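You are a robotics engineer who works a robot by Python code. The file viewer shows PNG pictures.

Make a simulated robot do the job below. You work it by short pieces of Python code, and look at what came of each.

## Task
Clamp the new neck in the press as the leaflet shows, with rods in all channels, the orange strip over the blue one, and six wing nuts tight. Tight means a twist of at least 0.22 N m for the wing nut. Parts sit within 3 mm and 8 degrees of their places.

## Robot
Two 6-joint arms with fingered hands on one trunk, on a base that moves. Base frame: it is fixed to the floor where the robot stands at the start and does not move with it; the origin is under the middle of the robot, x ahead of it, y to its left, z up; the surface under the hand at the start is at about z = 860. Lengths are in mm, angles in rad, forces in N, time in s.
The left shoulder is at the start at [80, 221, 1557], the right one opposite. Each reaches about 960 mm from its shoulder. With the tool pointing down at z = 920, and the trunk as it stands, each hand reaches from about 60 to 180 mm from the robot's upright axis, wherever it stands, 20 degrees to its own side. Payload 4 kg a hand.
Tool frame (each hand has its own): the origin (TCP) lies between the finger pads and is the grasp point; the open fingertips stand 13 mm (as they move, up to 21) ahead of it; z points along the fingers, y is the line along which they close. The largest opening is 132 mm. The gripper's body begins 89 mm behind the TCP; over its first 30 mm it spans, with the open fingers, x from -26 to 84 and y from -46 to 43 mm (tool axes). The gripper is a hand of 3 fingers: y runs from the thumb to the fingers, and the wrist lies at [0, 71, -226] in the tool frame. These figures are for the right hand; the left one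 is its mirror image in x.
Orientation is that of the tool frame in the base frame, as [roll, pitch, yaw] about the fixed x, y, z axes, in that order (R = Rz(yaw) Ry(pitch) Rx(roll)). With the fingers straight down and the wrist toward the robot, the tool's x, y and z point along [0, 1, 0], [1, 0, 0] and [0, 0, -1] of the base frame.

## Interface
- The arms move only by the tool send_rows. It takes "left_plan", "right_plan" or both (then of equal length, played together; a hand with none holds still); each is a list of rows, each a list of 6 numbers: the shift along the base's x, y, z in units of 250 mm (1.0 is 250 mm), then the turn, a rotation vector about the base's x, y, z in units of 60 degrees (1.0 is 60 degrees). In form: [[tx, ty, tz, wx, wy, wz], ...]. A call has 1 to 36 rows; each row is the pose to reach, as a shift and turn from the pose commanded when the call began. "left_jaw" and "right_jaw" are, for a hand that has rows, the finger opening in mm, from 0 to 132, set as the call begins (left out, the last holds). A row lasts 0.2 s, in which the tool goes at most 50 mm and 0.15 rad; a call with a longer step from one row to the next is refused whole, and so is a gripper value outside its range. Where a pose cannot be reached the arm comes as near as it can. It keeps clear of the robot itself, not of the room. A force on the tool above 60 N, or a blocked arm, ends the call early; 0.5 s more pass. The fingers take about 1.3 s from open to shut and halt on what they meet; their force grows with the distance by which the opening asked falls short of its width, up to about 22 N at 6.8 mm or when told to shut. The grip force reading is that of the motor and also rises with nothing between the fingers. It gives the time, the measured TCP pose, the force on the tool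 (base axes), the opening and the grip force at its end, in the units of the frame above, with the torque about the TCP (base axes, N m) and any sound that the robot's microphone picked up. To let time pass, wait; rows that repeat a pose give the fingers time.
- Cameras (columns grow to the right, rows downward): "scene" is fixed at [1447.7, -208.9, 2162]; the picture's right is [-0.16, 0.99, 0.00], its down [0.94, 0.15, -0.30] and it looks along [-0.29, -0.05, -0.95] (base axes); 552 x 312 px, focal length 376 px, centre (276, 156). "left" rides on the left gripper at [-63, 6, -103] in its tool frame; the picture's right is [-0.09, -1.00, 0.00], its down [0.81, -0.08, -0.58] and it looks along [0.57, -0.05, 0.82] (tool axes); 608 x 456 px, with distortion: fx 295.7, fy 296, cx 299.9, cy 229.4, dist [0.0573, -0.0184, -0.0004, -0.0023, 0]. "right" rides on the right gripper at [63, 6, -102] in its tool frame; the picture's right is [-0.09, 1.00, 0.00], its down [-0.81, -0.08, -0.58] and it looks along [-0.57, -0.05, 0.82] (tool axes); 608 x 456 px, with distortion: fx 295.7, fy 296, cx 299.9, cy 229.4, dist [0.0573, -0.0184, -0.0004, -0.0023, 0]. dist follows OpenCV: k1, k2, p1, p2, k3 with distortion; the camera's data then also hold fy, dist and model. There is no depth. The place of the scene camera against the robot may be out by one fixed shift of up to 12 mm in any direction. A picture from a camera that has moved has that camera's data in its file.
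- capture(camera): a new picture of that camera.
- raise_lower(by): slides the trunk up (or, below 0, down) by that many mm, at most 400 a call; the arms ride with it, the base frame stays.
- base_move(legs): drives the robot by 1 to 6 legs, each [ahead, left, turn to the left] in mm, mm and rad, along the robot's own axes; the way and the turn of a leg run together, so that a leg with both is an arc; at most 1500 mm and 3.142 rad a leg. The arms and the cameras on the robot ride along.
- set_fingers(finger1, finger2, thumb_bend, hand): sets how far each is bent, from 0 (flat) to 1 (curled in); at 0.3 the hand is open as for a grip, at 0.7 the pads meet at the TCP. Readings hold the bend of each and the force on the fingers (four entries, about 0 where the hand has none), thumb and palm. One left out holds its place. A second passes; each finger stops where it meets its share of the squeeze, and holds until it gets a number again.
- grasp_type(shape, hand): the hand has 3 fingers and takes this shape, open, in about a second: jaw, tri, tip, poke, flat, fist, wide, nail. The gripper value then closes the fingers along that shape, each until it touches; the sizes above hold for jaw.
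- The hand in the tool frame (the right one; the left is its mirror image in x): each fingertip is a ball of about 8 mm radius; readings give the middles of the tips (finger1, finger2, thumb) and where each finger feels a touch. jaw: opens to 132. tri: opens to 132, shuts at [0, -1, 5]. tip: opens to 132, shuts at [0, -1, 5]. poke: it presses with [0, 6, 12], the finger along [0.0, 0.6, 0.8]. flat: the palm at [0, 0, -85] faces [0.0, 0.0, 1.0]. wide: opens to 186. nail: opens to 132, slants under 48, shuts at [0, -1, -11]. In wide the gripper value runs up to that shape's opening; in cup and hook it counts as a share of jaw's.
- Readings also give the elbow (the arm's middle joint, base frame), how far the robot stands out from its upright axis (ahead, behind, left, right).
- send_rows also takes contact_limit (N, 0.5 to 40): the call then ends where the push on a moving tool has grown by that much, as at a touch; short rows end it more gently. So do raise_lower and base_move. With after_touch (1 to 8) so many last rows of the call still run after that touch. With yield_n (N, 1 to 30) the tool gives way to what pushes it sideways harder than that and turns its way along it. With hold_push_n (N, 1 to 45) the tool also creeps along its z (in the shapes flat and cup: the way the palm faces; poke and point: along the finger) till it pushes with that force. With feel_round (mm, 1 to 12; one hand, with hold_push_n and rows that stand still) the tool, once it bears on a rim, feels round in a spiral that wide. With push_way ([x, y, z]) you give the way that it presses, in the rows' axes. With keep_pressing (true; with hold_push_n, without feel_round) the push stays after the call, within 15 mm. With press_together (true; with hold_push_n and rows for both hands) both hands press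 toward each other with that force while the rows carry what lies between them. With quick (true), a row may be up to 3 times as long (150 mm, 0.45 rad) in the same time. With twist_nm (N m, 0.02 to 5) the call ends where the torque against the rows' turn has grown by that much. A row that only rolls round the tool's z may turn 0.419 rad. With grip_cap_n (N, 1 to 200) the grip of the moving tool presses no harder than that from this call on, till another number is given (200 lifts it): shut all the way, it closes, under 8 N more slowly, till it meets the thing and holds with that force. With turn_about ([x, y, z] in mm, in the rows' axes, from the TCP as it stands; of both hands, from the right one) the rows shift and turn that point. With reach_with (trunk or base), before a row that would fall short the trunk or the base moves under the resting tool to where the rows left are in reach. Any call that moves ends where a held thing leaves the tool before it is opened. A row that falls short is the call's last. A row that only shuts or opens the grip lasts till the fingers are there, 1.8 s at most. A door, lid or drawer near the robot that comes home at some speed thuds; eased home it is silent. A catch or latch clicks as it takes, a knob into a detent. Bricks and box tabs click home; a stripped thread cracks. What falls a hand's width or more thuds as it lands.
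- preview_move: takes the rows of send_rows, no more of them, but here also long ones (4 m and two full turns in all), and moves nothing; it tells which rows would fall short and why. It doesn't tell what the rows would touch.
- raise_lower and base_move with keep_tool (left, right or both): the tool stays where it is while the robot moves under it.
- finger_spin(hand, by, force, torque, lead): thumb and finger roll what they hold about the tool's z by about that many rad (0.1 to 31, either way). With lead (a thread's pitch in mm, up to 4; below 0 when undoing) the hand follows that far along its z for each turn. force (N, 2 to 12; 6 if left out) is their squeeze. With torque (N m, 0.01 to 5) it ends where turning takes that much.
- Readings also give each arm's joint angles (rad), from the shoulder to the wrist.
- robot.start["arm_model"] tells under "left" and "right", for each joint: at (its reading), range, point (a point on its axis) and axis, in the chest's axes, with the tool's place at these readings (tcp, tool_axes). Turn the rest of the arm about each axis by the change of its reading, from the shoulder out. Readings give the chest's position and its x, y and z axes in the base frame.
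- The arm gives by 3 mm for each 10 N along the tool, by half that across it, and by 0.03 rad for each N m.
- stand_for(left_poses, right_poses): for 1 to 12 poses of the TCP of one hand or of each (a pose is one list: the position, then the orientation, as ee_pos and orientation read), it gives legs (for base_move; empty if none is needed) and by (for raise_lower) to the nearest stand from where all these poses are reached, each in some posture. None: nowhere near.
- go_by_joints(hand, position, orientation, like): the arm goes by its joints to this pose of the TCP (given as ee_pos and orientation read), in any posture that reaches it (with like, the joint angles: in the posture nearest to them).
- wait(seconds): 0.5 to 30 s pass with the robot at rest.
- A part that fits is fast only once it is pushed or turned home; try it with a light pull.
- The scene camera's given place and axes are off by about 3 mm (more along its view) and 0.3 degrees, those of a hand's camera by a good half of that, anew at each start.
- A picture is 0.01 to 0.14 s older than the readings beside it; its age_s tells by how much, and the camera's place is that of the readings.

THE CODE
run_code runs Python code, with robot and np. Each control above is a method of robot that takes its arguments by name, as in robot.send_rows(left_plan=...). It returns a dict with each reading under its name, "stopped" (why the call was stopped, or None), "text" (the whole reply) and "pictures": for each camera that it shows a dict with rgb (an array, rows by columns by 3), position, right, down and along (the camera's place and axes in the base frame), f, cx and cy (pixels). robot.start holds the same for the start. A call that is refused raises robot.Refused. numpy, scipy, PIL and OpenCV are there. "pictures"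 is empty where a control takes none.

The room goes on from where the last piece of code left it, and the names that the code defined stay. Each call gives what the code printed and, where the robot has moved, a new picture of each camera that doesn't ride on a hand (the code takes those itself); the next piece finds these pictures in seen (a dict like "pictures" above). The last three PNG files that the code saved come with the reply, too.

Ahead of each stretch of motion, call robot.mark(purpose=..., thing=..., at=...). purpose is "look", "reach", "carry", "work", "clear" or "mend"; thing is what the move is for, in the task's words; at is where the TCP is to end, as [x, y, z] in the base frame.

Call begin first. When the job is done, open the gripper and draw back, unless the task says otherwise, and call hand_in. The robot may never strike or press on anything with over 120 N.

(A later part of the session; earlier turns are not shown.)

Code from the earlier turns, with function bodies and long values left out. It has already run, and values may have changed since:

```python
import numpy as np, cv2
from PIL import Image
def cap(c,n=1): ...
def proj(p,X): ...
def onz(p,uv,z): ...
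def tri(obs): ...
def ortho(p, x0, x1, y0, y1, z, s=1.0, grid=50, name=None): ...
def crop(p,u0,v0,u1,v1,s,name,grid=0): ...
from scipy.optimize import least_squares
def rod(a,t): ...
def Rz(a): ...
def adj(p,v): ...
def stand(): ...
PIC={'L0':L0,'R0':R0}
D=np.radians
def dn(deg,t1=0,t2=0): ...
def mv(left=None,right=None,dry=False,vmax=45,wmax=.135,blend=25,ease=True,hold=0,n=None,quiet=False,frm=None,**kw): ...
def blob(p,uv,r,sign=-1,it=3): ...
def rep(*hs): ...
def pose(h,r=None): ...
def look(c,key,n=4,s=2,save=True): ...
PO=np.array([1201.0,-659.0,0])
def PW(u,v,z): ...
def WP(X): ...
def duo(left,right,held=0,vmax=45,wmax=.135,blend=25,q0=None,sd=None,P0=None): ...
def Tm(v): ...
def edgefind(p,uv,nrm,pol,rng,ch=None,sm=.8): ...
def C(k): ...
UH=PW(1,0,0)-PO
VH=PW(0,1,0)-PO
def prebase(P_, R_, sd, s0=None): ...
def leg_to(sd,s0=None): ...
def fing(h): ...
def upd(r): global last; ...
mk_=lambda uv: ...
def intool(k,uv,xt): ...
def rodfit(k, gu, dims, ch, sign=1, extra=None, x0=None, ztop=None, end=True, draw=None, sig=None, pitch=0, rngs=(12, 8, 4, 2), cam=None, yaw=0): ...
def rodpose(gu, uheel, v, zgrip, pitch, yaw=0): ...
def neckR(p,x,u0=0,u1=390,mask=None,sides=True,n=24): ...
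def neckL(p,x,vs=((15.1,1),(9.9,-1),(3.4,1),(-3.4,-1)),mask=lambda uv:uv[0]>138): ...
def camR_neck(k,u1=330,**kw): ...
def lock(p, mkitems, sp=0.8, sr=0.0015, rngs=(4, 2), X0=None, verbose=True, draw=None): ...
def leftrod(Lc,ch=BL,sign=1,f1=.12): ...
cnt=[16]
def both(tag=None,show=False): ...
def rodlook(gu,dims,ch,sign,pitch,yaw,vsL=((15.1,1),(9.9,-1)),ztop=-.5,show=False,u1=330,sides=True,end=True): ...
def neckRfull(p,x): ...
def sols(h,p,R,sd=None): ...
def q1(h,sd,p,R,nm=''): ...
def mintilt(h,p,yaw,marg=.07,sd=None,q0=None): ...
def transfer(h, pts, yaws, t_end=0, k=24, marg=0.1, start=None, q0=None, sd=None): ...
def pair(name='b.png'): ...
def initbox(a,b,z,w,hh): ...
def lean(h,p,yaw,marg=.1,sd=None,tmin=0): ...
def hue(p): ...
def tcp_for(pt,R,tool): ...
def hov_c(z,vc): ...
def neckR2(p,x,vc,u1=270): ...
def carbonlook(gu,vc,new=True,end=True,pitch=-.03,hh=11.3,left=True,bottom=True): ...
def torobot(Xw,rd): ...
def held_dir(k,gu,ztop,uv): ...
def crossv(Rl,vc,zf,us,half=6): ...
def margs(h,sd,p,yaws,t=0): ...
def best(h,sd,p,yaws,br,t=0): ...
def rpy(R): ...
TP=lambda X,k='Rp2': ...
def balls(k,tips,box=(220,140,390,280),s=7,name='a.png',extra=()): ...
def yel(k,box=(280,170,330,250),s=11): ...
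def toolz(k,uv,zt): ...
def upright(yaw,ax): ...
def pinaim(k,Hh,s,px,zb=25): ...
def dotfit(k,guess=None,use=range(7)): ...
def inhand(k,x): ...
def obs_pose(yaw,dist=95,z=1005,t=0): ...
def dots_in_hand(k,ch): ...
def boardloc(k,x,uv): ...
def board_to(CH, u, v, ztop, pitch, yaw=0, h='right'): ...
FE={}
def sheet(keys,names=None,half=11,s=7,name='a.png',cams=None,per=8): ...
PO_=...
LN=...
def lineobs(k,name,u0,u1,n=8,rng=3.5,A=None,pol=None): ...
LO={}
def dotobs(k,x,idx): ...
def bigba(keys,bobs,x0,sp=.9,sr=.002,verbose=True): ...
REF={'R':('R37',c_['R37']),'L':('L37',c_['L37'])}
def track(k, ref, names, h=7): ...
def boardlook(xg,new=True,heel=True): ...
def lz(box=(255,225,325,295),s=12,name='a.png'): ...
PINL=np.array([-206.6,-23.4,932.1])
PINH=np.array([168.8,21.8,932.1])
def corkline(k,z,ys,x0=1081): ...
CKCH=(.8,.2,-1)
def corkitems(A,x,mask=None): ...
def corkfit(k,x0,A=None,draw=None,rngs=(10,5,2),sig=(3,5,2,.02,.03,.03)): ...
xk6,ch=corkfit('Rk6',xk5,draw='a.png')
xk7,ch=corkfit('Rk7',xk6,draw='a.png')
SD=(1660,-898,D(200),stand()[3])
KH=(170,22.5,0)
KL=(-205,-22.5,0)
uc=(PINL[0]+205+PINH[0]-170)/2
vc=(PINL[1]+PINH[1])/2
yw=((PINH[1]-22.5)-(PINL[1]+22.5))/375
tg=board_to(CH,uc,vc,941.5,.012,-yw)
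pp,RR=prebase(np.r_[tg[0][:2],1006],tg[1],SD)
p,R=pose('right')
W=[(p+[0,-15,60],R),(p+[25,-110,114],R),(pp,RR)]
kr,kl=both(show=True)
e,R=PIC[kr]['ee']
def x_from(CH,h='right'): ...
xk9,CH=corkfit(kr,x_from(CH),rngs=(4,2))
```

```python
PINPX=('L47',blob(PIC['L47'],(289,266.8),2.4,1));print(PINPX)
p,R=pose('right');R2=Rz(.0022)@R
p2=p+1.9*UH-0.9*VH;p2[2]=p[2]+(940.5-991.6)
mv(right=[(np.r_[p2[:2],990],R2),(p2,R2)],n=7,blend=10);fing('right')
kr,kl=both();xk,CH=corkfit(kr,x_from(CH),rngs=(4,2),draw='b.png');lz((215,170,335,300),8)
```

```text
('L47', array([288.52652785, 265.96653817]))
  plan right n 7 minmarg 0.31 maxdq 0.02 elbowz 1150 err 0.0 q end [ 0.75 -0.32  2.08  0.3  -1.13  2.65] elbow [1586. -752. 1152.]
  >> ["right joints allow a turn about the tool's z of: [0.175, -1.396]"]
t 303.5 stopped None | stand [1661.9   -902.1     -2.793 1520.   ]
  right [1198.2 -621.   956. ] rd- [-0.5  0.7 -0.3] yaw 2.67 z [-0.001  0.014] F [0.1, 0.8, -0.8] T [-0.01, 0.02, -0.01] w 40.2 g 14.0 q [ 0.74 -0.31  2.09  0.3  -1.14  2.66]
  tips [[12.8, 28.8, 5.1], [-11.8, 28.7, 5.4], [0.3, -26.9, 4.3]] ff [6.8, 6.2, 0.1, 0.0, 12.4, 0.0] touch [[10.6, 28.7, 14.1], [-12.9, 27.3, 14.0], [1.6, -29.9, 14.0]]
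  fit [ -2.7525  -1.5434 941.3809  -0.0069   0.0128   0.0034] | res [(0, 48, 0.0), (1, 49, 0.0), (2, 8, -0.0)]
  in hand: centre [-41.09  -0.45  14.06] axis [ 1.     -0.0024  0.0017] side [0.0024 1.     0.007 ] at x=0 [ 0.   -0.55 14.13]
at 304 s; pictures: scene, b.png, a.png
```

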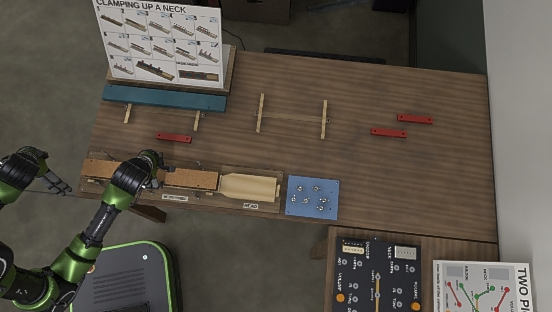

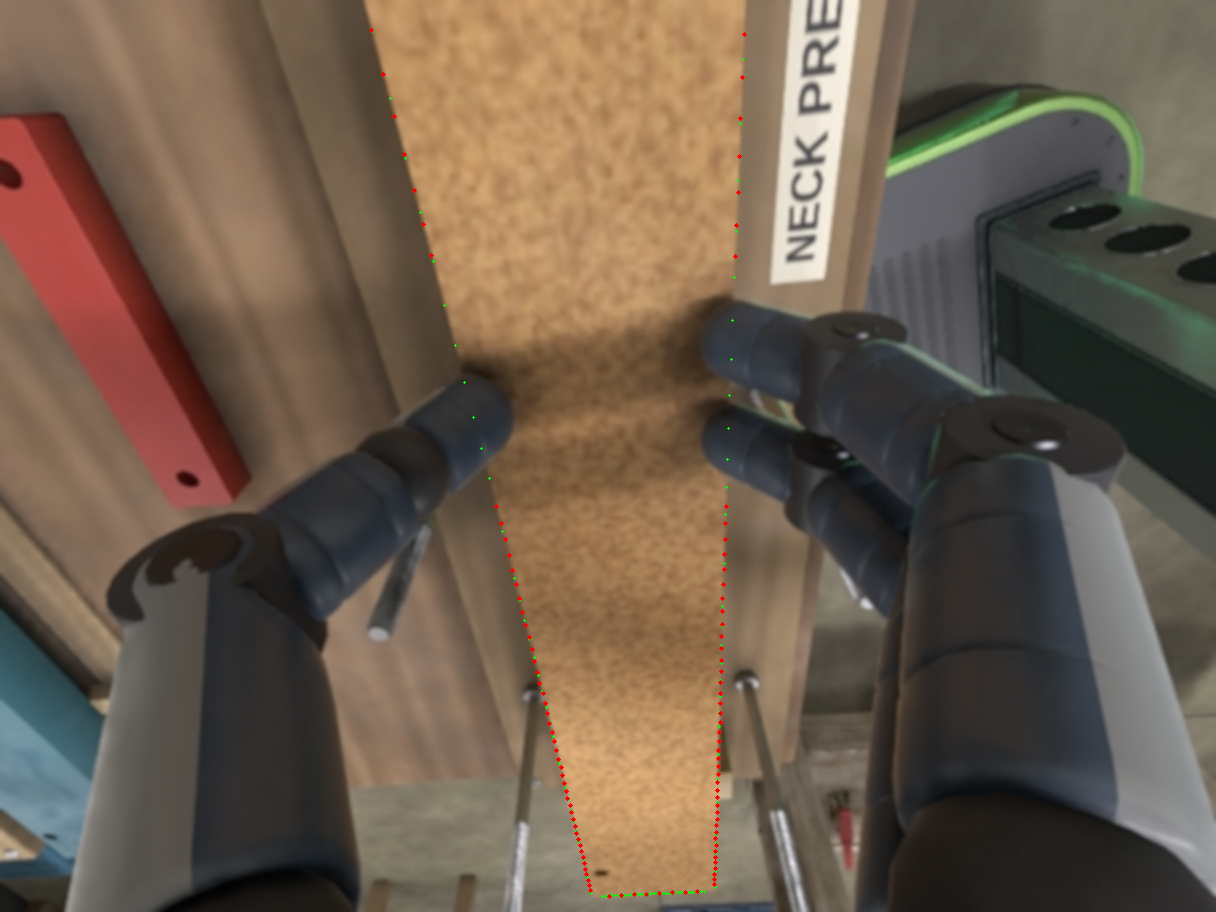

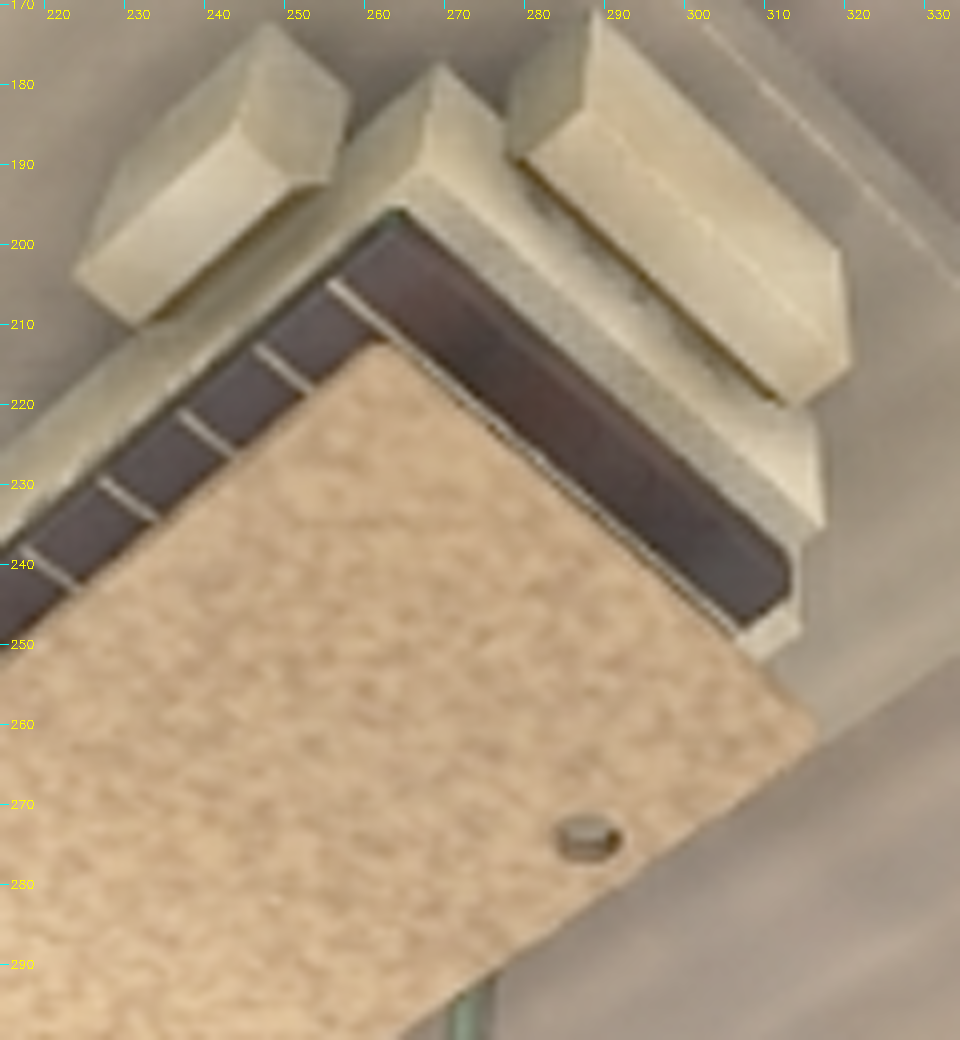

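```python
def edgeobs(k,x,a,b,n,inward,ch,rng=3,mask=None,A=None,minG=1.2):
    A=A or C(k);o=[];a=np.array(a,float);b=np.array(b,float)
    for s in (np.arange(n)+.5)/n:
        q=a+s*(b-a);uv=proj(A,Tm(x)([q,q+(b-a)/np.linalg.norm(b-a),q+np.array(inward)]))
        if not(np.isfinite(uv).all() and 4<uv[0,0]<603 and 4<uv[0,1]<451):continue
        if mask and not mask(uv[0]):continue
        tg=uv[1]-uv[0];tg/=np.linalg.norm(tg);nr=np.array([tg[1],-tg[0]]);nr*=np.sign(nr@(uv[2]-uv[0]))
        t,g_=edgefind(A,uv[0],nr,1,rng,ch)
        if g_>minG and abs(t)<rng-.1:o.append((q,uv[0]+t*nr,nr))
    return o
def bigba2(keys,bobs,bl,x0,sp=.9,sr=.002,verbose=True,xs=(5,5,5,.01,.05,.05)):
    cams={k:C(k) for k in keys};nk=len(keys);sig=np.r_[np.tile([sp]*3+[sr]*3,nk),xs]
    un=lambda z:({k:adj(cams[k],(z*sig)[6*i:6*i+6]) for i,k in enumerate(keys)},x0+(z*sig)[-6:])
    def rs(z,det=False):
        c,xb=un(z);o={}
        for k in keys:
            if PO_.get(k): o[k,'p']=((proj(c[k],np.array([PW(*FE[n_]) for n_ in PO_[k]]))-np.array(list(PO_[k].values())))/.45).ravel()
            if LO.get(k):
                Xs=np.array([PW(u,*LN[n_][:2]) for n_,u,_,_ in LO[k]]);o[k,'l']=((proj(c[k],Xs)-np.array([a[2] for a in LO[k]]))*np.array([a[3] for a in LO[k]])).sum(1)/.7
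            if bobs.get(k):o[k,'b']=((proj(c[k],Tm(xb)([a for a,_ in bobs[k]]))-np.array([b for _,b in bobs[k]]))/.25).ravel()
            if bl.get(k):o[k,'e']=((proj(c[k],Tm(xb)([a[0] for a in bl[k]]))-np.array([a[1] for a in bl[k]]))*np.array([a[2] for a in bl[k]])).sum(1)/.8
        return o if det else np.r_[np.concatenate(list(o.values())),z]
    s=least_squares(rs,np.zeros(len(sig)),loss='soft_l1',f_scale=1.5);c,xb=un(s.x)
    if verbose:print({k:round(float(np.sqrt(np.mean(v**2))),2) for k,v in rs(s.x,True).items()})
    return c,xb
LF=['st-160f','st-160n','scn','scf','gn1','gn2','nkn','nkf','he2','he3','he4','bh']
def presslock(kr,kl):
    PO_[kr]=track(kr,REF['R'],['st0f','st0n','gn1','gf1','bh'],5);PO_[kl]=track(kl,REF['L'],LF,5)
    LO[kr]=sum([lineobs(kr,n_,42,95) for n_ in('l1','l2')],[])+lineobs(kr,'pf',20,100)+lineobs(kr,'pf',-230,-90)
def corklook(xg,new=True,holeL=None,th=3):
    kr,kl=both() if new else('R%d'%cnt[0],'L%d'%cnt[0]);presslock(kr,kl);mk=lambda uv:not(140<uv[1]<250)
    c={kr:C(kr),kl:C(kl)}
    for rng in(4,2):
        bl={kr:sum([edgeobs(kr,xg,(-226,s*29,0),(115,s*29,0),40,(0,-s,0),CKCH,rng,mk,c[kr]) for s in(1,-1)],[])+edgeobs(kr,xg,(-230,-24,0),(-230,24,0),6,(1,0,0),CKCH,rng,None,c[kr]),
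            kl:edgeobs(kl,xg,(-226,-29,0),(-100,-29,0),14,(0,1,0),CKCH,rng,None,c[kl])+edgeobs(kl,xg,(-226,29,-th),(-110,29,-th),14,(0,-1,0),CKCH,rng,None,c[kl])+edgeobs(kl,xg,(-230,-24,-th),(-230,24,-th),8,(1,0,0),CKCH,rng,None,c[kl])}
        b={kr:[(KL,blob(PIC[kr],proj(c[kr],Tm(xg)(KL)),3))] if holeL is not False else [],kl:[(KL,np.array(holeL))] if holeL else []}
        c,xg=bigba2([kr,kl],b,bl,xg,verbose=rng==2)
    print('  feats',len(PO_[kr]),len(PO_[kl]),'board',xg.round(4));print('  heel off',(WP(Tm(xg)(KL))-PINL).round(2),'head off',(WP(Tm(xg)(KH))-PINH).round(2),'holeL px',proj(c[kl],Tm(xg)(KL)).round(1));return xg,c
PO_['L47']=track('L47',REF['L'],LF,5);c47,_=bigba2(['L47'],{},{},xk);print('pin',WP(onz(c47['L47'],(288.6,266.3),932.1)).round(2),PINL)
xk1,cc=corklook(xk,False);xk2,cc=corklook(xk,False,(288.1,274.3))
```

```text
{('L47', 'p'): 0.85}
pin [-206.56  -23.48  932.1 ] [-206.6  -23.4  932.1]
{('R48', 'p'): 0.41, ('R48', 'l'): 0.23, ('R48', 'b'): 0.61, ('R48', 'e'): 0.19, ('L48', 'p'): 0.94, ('L48', 'e'): 0.23}
  feats 3 11 board [ -2.0501  -0.8047 942.2101  -0.0057   0.0114   0.0026]
  heel off [-0.38 -0.44  7.91] head off [-0.92  0.34 11.92] holeL px [288.1 274.2]
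{('R48', 'p'): 0.42, ('R48', 'l'): 0.23, ('R48', 'b'): 0.6, ('R48', 'e'): 0.19, ('L48', 'p'): 0.94, ('L48', 'b'): 0.18, ('L48', 'e'): 0.23}
  feats 3 11 board [ -2.0454  -0.806  942.2117  -0.0062   0.0113   0.0027]
  heel off [-0.37 -0.45  7.93] head off [-0.92  0.35 11.9 ] holeL px [288.1 274.2]
at 304 s; pictures: none, as the robot has not moved
```

```python
p,R=pose('right')
mv(right=[(p+.55*UH+[0,0,-3.4],Rz(.002)@R)],n=3)
xk2,cc=corklook(xk2+[.55,0,-3.4,0,0,-.002]);lz()
```

```text
plan right n 3 minmarg 0.35 maxdq 0.01 elbowz 1152 err 0.0 q end [ 0.75 -0.32  2.07  0.3  -1.12  2.65] elbow [1585. -753. 1152.]
  >> ["right joints allow a turn about the tool's z of: [0.175, -1.396]"]
t 304.8 stopped None | stand [1662.    -902.1     -2.793 1520.   ]
  right [1199.  -620.5  952.3] rd- [ 1.2  0.1 -1.3] yaw 2.66 z [-0.001  0.016] F [-0.2, -0.3, -0.6] T [0.01, 0.0, 0.0] w 40.2 g 13.6 q [ 0.75 -0.32  2.08  0.3  -1.12  2.65]
{('R49', 'p'): 0.43, ('R49', 'l'): 0.24, ('R49', 'b'): 0.69, ('R49', 'e'): 0.22, ('L49', 'p'): 0.91, ('L49', 'e'): 0.2}
  feats 4 11 board [ -1.103   -0.4056 938.0581  -0.0056   0.0117   0.0029]
  heel off [ 0.58 -0.1   3.68] head off [0.02 0.79 7.82] holeL px [287.1 270.8]
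at 305 s; pictures: scene, a.png
```

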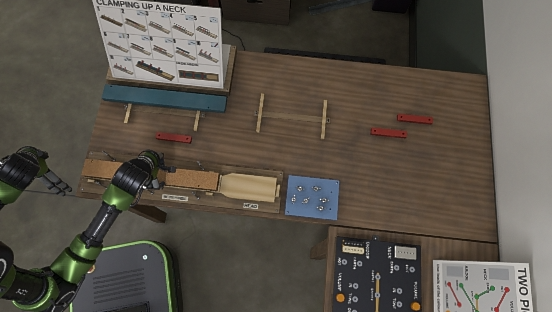

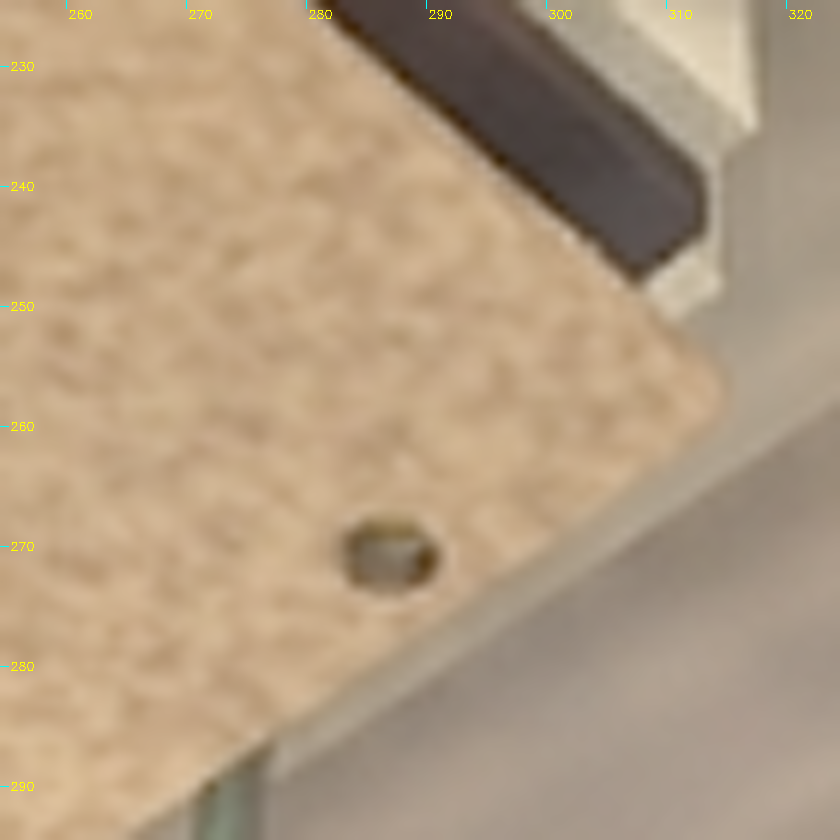

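```python
p,R=pose('right')
mv(right=[(p-.35*UH-.1*VH,Rz(.001)@R),(p-.35*UH-.1*VH+[0,0,-3],Rz(.0015)@R)],n=3,blend=.2)
xk2,cc=corklook(xk2+[-.3,0,-3,0,0,-.001],holeL=False);lz();fing('right')
```

```text
plan right n 3 minmarg 0.35 maxdq 0.01 elbowz 1152 err 0.0 q end [ 0.74 -0.32  2.07  0.3  -1.11  2.65] elbow [1587. -753. 1152.]
  >> ["right joints allow a turn about the tool's z of: [0.175, -1.396]"]
t 305.8 stopped None | stand [1661.9   -902.1     -2.793 1520.   ]
  right [1199.5 -620.2  949.6] rd- [-0.9  0.3 -1. ] yaw 3.04 z [0.001 0.016] F [-1.1, 0.6, -0.7] T [-0.02, 0.03, -0.05] w 40.2 g 13.9 q [ 0.75 -0.32  2.07  0.3  -1.12  2.64]
{('R50', 'p'): 0.71, ('R50', 'l'): 0.27, ('R50', 'e'): 0.17, ('L50', 'p'): 0.98, ('L50', 'e'): 0.15}
  feats 4 12 board [ -1.482    0.1941 935.6427   0.0005   0.0108  -0.0033]
  heel off [0.06 1.77 1.32] head off [-0.22  0.33  5.39] holeL px [286.1 267.1]
  tips [[12.8, 28.8, 5.1], [-11.8, 28.7, 5.4], [0.3, -26.9, 4.3]] ff [6.6, 6.1, 0.1, 0.0, 12.7, 0.1] touch [[10.6, 27.7, 13.7], [-11.0, 28.2, 14.4], [0.6, -30.1, 13.5]]
at 306 s; pictures: scene, a.png
```

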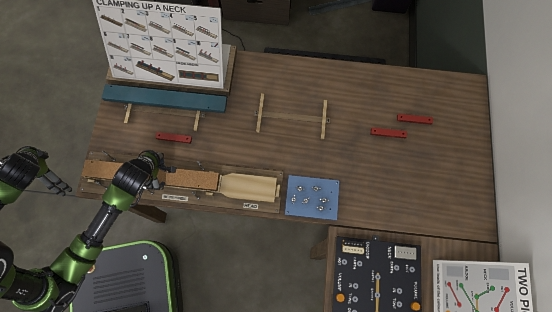

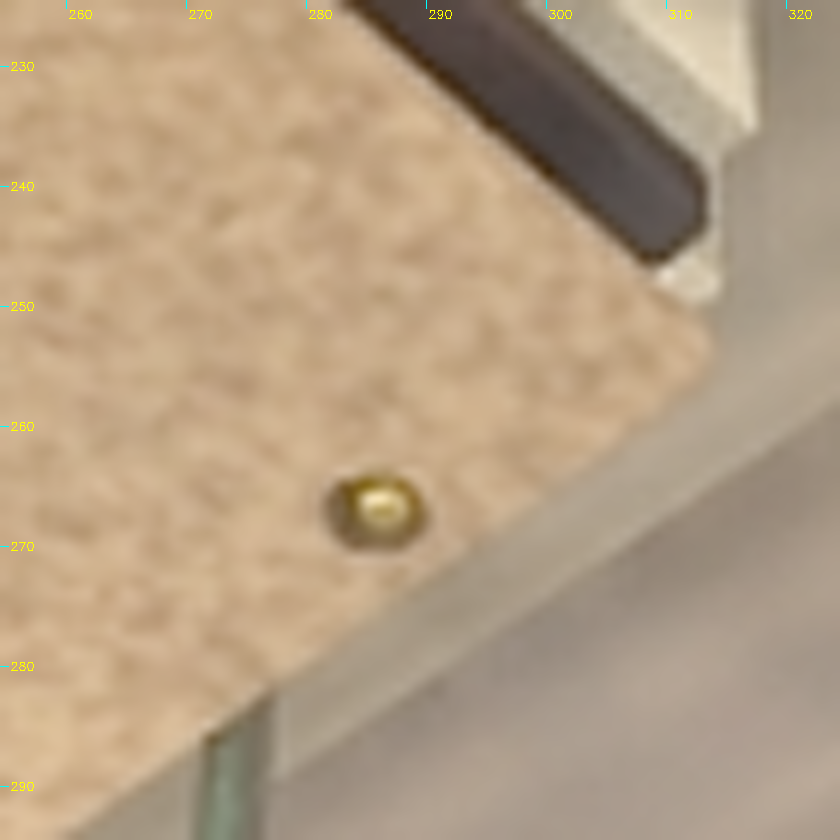

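```python
p,R=pose('right')
mv(right=[(p-.4*VH+[0,0,-1.5],R),(p-.4*VH+[0,0,-5.5],R)],n=4,blend=.5)
xk2,cc=corklook(xk2+[0,-.4,-5.5,0,0,0],holeL=False);lz();fing('right');_,CH2=corkfit('R%d'%cnt[0],x_from(CH),rngs=(4,2))
S_=cap('scene',6);crop(S_,170,155,240,205,14,'b.png',10);
```

```text
plan right n 4 minmarg 0.36 maxdq 0.01 elbowz 1152 err 0.0 q end [ 0.75 -0.32  2.05  0.31 -1.1   2.63] elbow [1586. -753. 1152.]
  >> ["right joints allow a turn about the tool's z of: [0.175, -1.396]"]
t 307.0 stopped None | stand [1662.    -902.1     -2.793 1520.   ]
  right [1198.8 -620.4  944.1] rd- [-0.1 -0.2 -0.1] yaw 3.15 z [-0.     0.015] F [-0.2, 0.6, 0.5] T [0.01, 0.01, 0.02] w 40.2 g 14.1 q [ 0.75 -0.31  2.05  0.31 -1.11  2.63]
{('R51', 'p'): 0.4, ('R51', 'l'): 0.2, ('R51', 'e'): 0.2, ('L51', 'p'): 1.08, ('L51', 'e'): 0.27}
  feats 3 11 board [ -1.2141  -0.1677 930.2054   0.0048   0.0113  -0.0049]
  heel off [ 0.29  1.74 -4.33] head off [ 0.08 -0.31  0.14] holeL px [286.1 262.5]
  tips [[12.8, 28.8, 5.1], [-11.8, 28.7, 5.4], [0.3, -26.9, 4.3]] ff [6.8, 6.2, 0.0, 0.1, 12.6, 0.1] touch [[10.5, 28.0, 14.4], [-11.9, 28.0, 14.3], [1.5, -30.2, 13.3]]
  fit [ -2.0842  -0.5341 929.511   -0.0099   0.0124  -0.0048] | res [(0, 48, -0.0), (1, 49, 0.0), (2, 8, 0.0)]
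  in hand: centre [-40.91  -0.48  14.01] axis [ 1.     -0.0021  0.0027] side [0.0021 0.9999 0.0103] at x=0 [ 0.   -0.57 14.12]
at 307 s; pictures: scene, a.png, b.png
```

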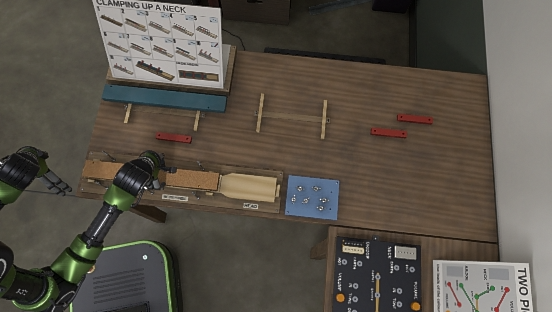

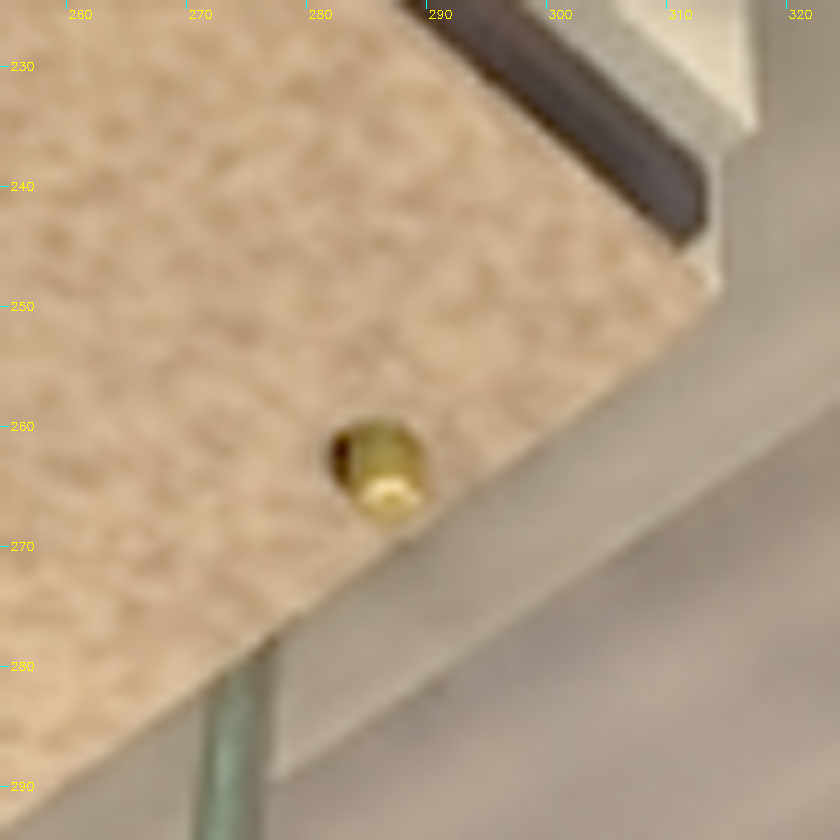

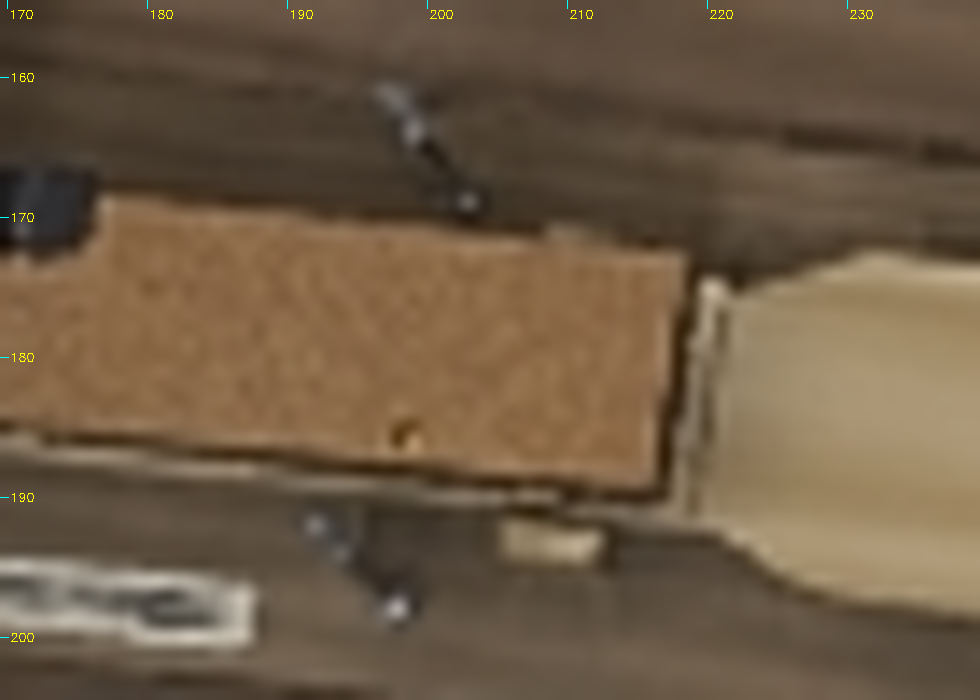

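```python
p,R=pose('right');R2=Rz(-.004)@rod(VH,-.010)@R
p2=p-.3*VH;p2[2]=931.8
mv(right=[(p2,R2)],n=6,contact_limit=3);fing('right')
xk2,cc=corklook(np.r_[xk2[:2],919.3,0,0.001,-.001],holeL=False);lz()
```

```text
plan right n 6 minmarg 0.37 maxdq 0.01 elbowz 1152 err 0.0 q end [ 0.75 -0.32  2.01  0.32 -1.07  2.62] elbow [1585. -753. 1152.]
  >> ["right joints allow a turn about the tool's z of: [0.175, -1.396]", "stopped in row 6 (right hand): the force on the tool changed by as much as was asked; the commanded pose now lies on the row's line, as far along as the tool got"]
t 309.0 stopped stopped in row 6 (right hand): the force on the tool changed by as much as was asked; the commanded pose now lies on the row's line, as far along as the tool got | stand [1662.    -901.9     -2.793 1519.9  ]
  right [1197.9 -620.9  933. ] rd- [-0.3  0.2 -0.3] yaw 2.71 z [0.005 0.006] F [0.6, 0.4, 1.1] T [0.0, -0.03, 0.04] w 40.2 g 14.0 q [ 0.75 -0.31  2.02  0.31 -1.08  2.63]
  tips [[12.8, 28.8, 5.1], [-11.8, 28.7, 5.4], [0.3, -26.9, 4.3]] ff [7.0, 6.6, 0.0, 0.1, 12.5, 0.0] touch [[10.7, 27.9, 13.7], [-12.9, 28.4, 14.1], [1.2, -30.5, 13.6]]
{('R52', 'p'): 0.3, ('R52', 'l'): 0.24, ('R52', 'e'): 0.19, ('L52', 'p'): 1.12, ('L52', 'e'): 0.19}
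  feats 2 12 board [ -1.5714  -1.0325 919.7344   0.0072  -0.0018   0.0022]
  heel off [  0.08  -0.59 -12.16] head off [ -0.42   0.04 -12.51] holeL px [288.3 257.8]
at 309 s; pictures: scene, a.png
```

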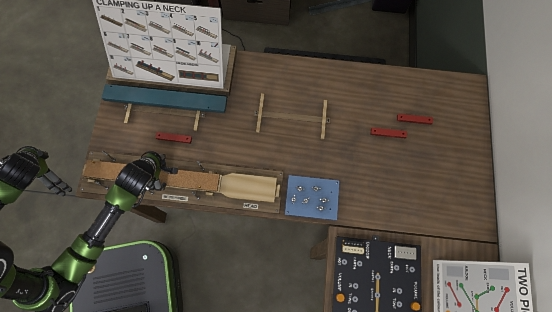

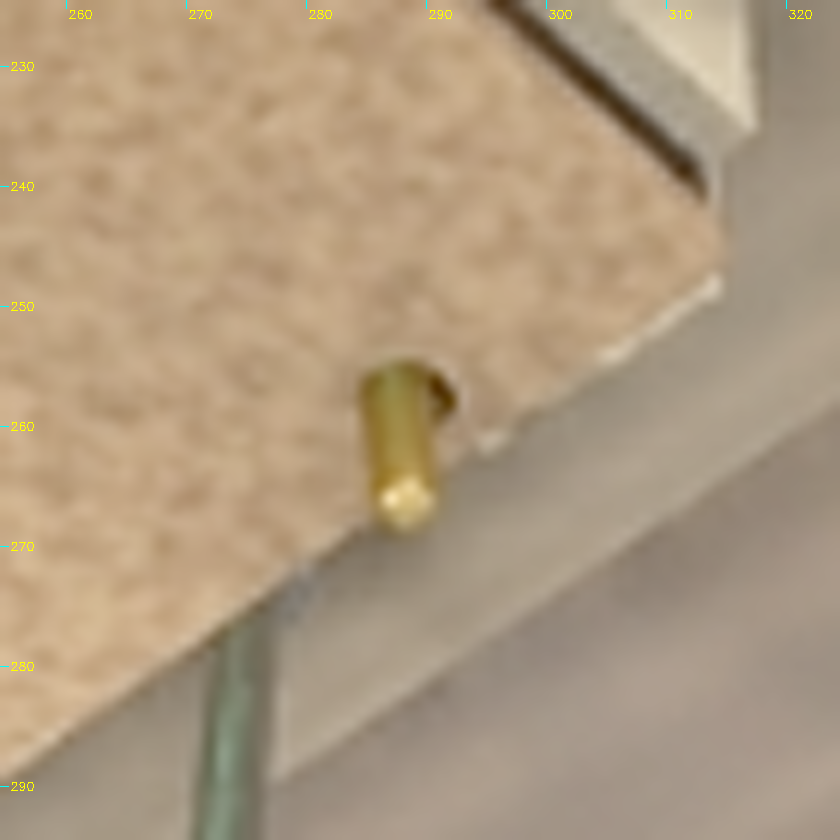

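```python
p,R=pose('right')
robot.mark(purpose='clear',thing='cork',at=list(PW(122,-10,1002)))
mv(right=[(p,R)],n=1,right_jaw=62,quiet=True)
kr,kl=both();presslock(kr,kl);KC=(kr,kl)
mv(right=[(p+[0,0,58],R),(PW(80,-4,1002),dn(3)),(PW(125,-12,1003),dn(3))],right_jaw=72)
look('right','Rh2');lz();crop(PIC[kr],275,416,335,456,14,'b.png',5);
```

```text
>> ["right joints allow a turn about the tool's z of: [0.175, -1.396]"]
  plan right n 5 minmarg 0.35 maxdq 0.12 elbowz 1143 err 0.0 q end [ 0.99 -0.13  2.07  0.43 -1.38  2.49] elbow [1521. -729. 1143.]
  >> ["right joints allow a turn about the tool's z of: [0.349, -1.047]"]
t 311.5 stopped None | stand [1661.9   -901.8     -2.793 1520.   ]
  right [1182.7 -535.6 1003.5] rd- [ 0.5 -0.2 -0.8] yaw 3.05 z [-0.001  0.002] F [-0.6, 0.2, -0.6] T [0.01, -0.01, 0.01] w 72.1 g 0.0 q [ 0.98 -0.13  2.07  0.43 -1.38  2.49]
at 312 s; pictures: scene, Rh2.png, a.png, b.png
```

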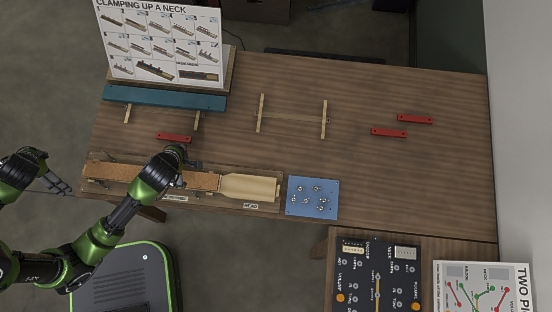

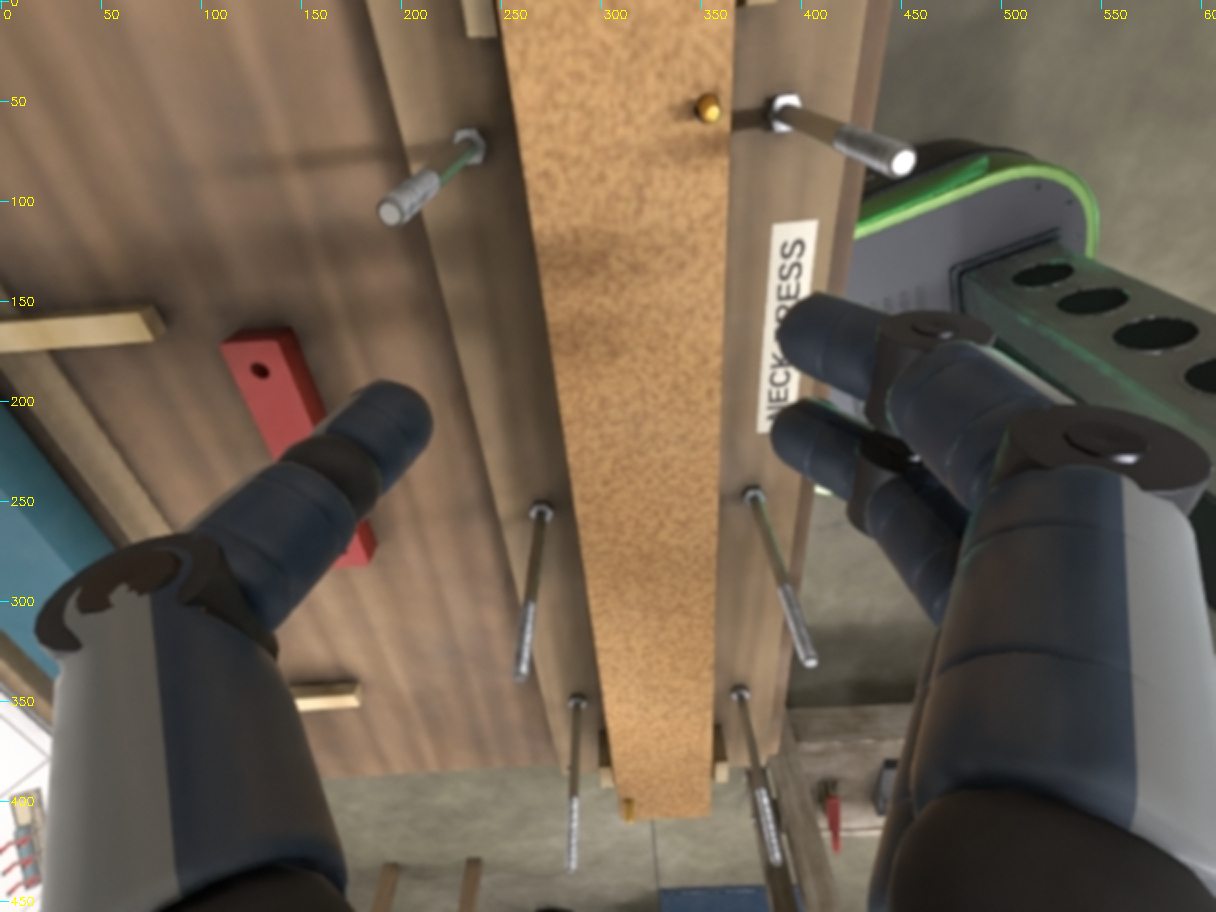

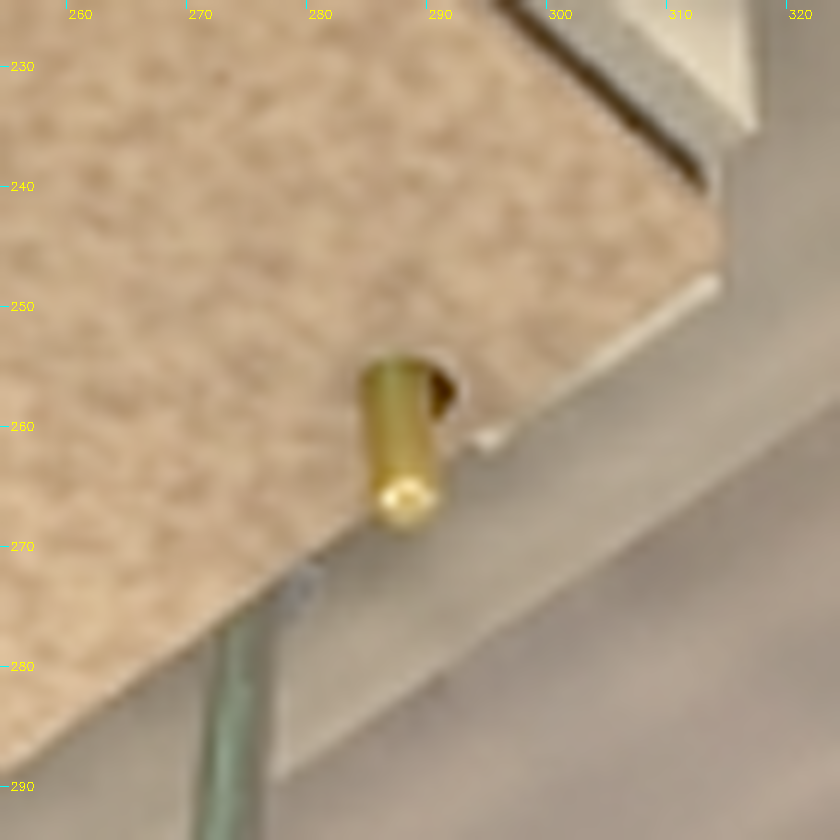

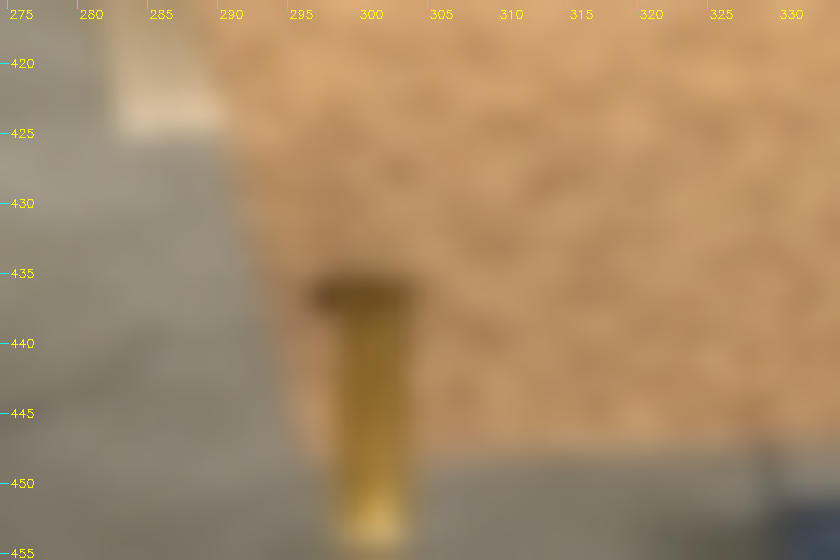

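```python
k='Rh2';P_=PIC[k]
PO_[k]={'st160f':tuple(blob(P_,(195,106),5,1)),'st160n':tuple(blob(P_,(451,81),5,1)),'st0f':(260.8,338.3),'st0n':(405.5,331),'st-160f':(286,433.5),'st-160n':(388,430.5)};print(PO_[k])
LO[k]=lineobs(k,'l1',42,110)[-3:]+lineobs(k,'pf',90,200)+lineobs(k,'pf',-230,0)
c4,_=bigba2([k,KC[0],KC[1]],{},{},xk2)
tp_=blob(P_,(355,55.5),4,1);print(tp_,'head top',WP(onz(c4[k],tp_,932.1)).round(2),PINH)
X_,e=tri([(c4[KC[1]],(288.4,266.3)),(c4[KC[0]],(301,453.7))]);print('heel top',WP(X_).round(2),e,WP(onz(c4[KC[1]],(288.4,266.3),932.1)).round(2))
crop(P_,335,40,375,72,20,'a.png',5)
ims=[ortho(C(k_),760,1000,-980,-420,897.7,2.2,20) for k_ in('L3','L5')];Image.fromarray(np.vstack(ims)).save('b.png')
crop(PIC['L5'],0,0,608,456,2,'c.png',50);
```

```text
{'st160f': (np.float64(194.44843634780386), np.float64(106.51459863229633)), 'st160n': (np.float64(451.0791605427081), np.float64(80.88776870931726)), 'st0f': (260.8, 338.3), 'st0n': (405.5, 331), 'st-160f': (286, 433.5), 'st-160n': (388, 430.5)}
{('Rh2', 'p'): 1.21, ('Rh2', 'l'): 0.57, ('R53', 'p'): 0.43, ('R53', 'l'): 0.2, ('L53', 'p'): 1.07}
[356.12923255  56.0550793 ] head top [167.56  21.25 932.1 ] [168.8  21.8 932.1]
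heel top [-207.74  -23.17  932.09] [array([-0.1, -0.1]), array([-0.1,  0.1])] [-207.73  -23.25  932.1 ]
at 312 s; pictures: a.png, b.png, c.png
```

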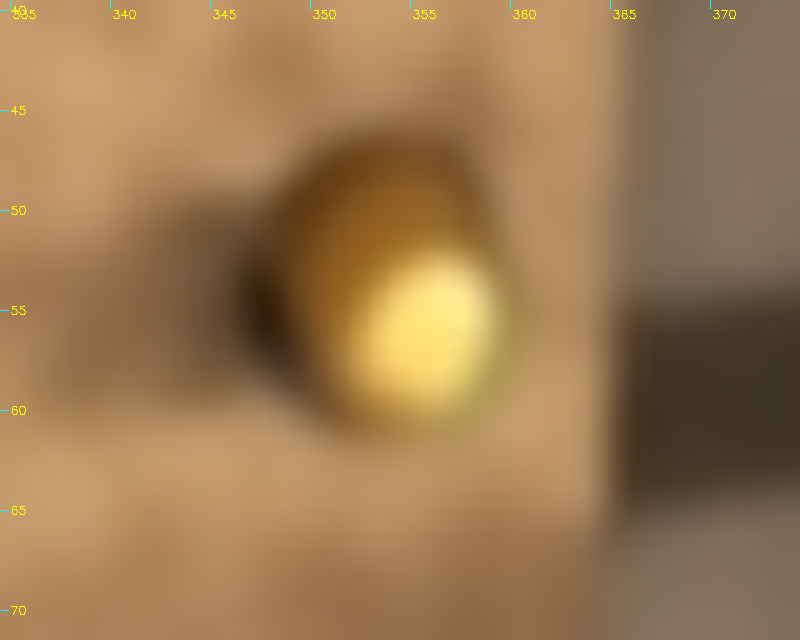

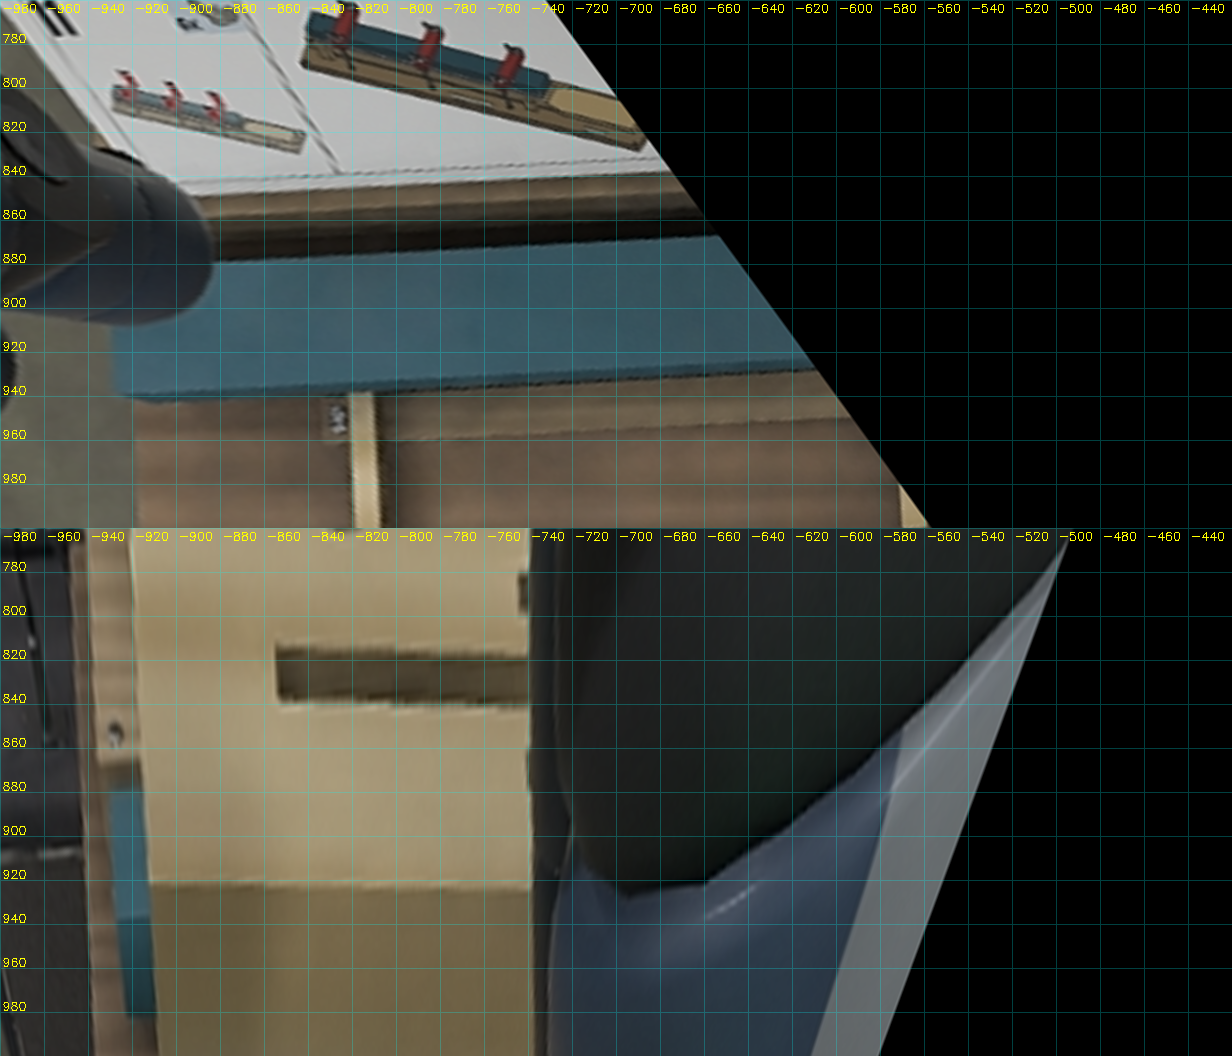

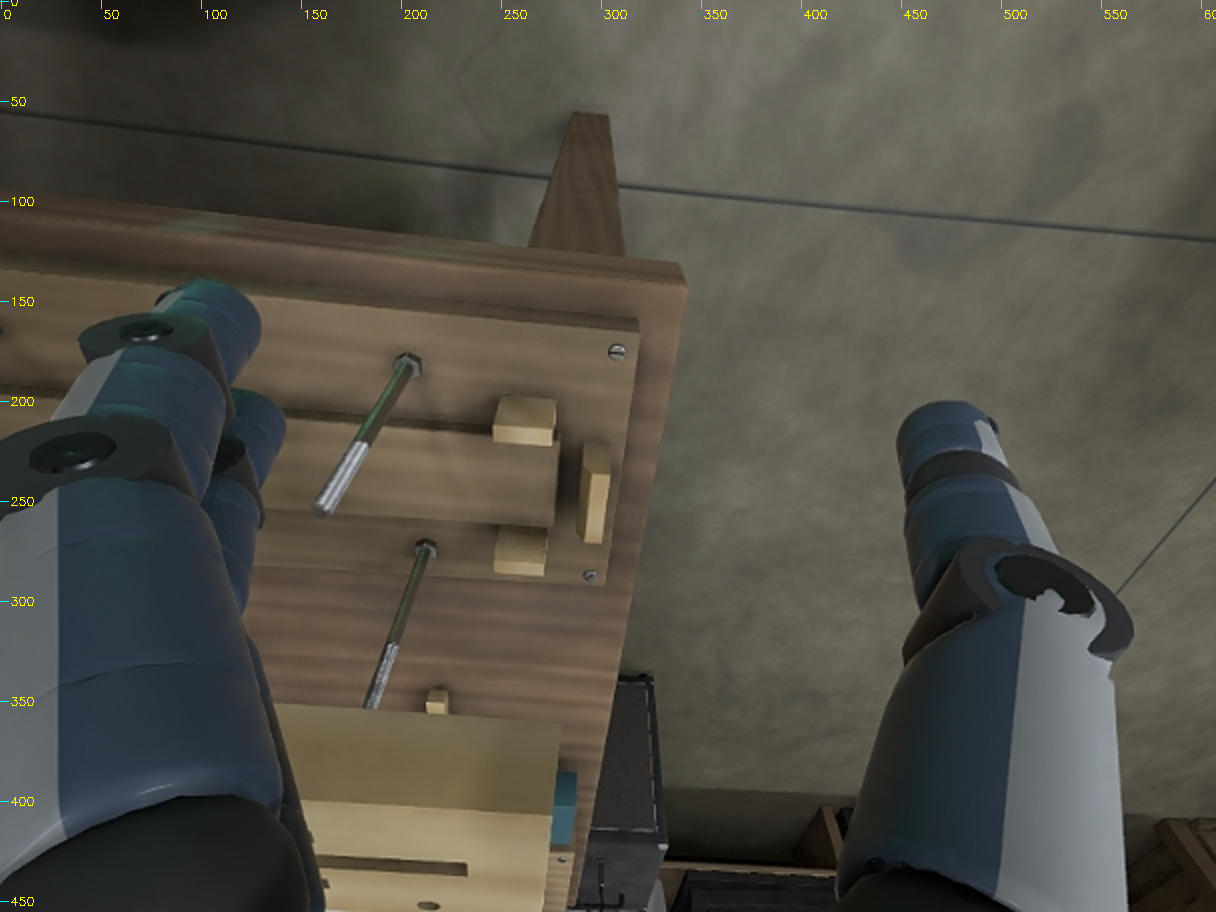

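```python
PINL=np.array([-207.7,-23.2,932.1]);PINH=np.array([167.6,21.25,932.1])
CG=np.array([896,-660,950.])
robot.mark(purpose='reach',thing='teal caul',at=[895,-660,894])
mv(right=[(np.array([1000,-615,1003.]),dn(3)),(CG+[8,0,25],dn(3)),(CG,dn(3))],right_jaw=66,grip_cap_n=200,blend=40)
look('right','Rt1');
```

```text
plan right n 9 minmarg 0.08 maxdq 0.18 elbowz 1143 err 0.0 q end [ 0.47  0.48  1.12  0.14 -0.91  2.92] elbow [1307. -697. 1204.]
  >> ["right joints allow a turn about the tool's z of: [0.0, -1.571]"]
t 313.9 stopped None | stand [1659.9   -901.8     -2.793 1519.2  ]
  right [ 895.6 -659.   948.8] rd- [0.2 0.2 0.3] yaw 3.09 z [0.002 0.003] F [-0.7, -1.0, -0.4] T [0.01, -0.03, 0.02] w 65.5 g 0.1 q [ 0.47  0.48  1.13  0.14 -0.92  2.92]
at 314 s; pictures: scene, Rt1.png
```

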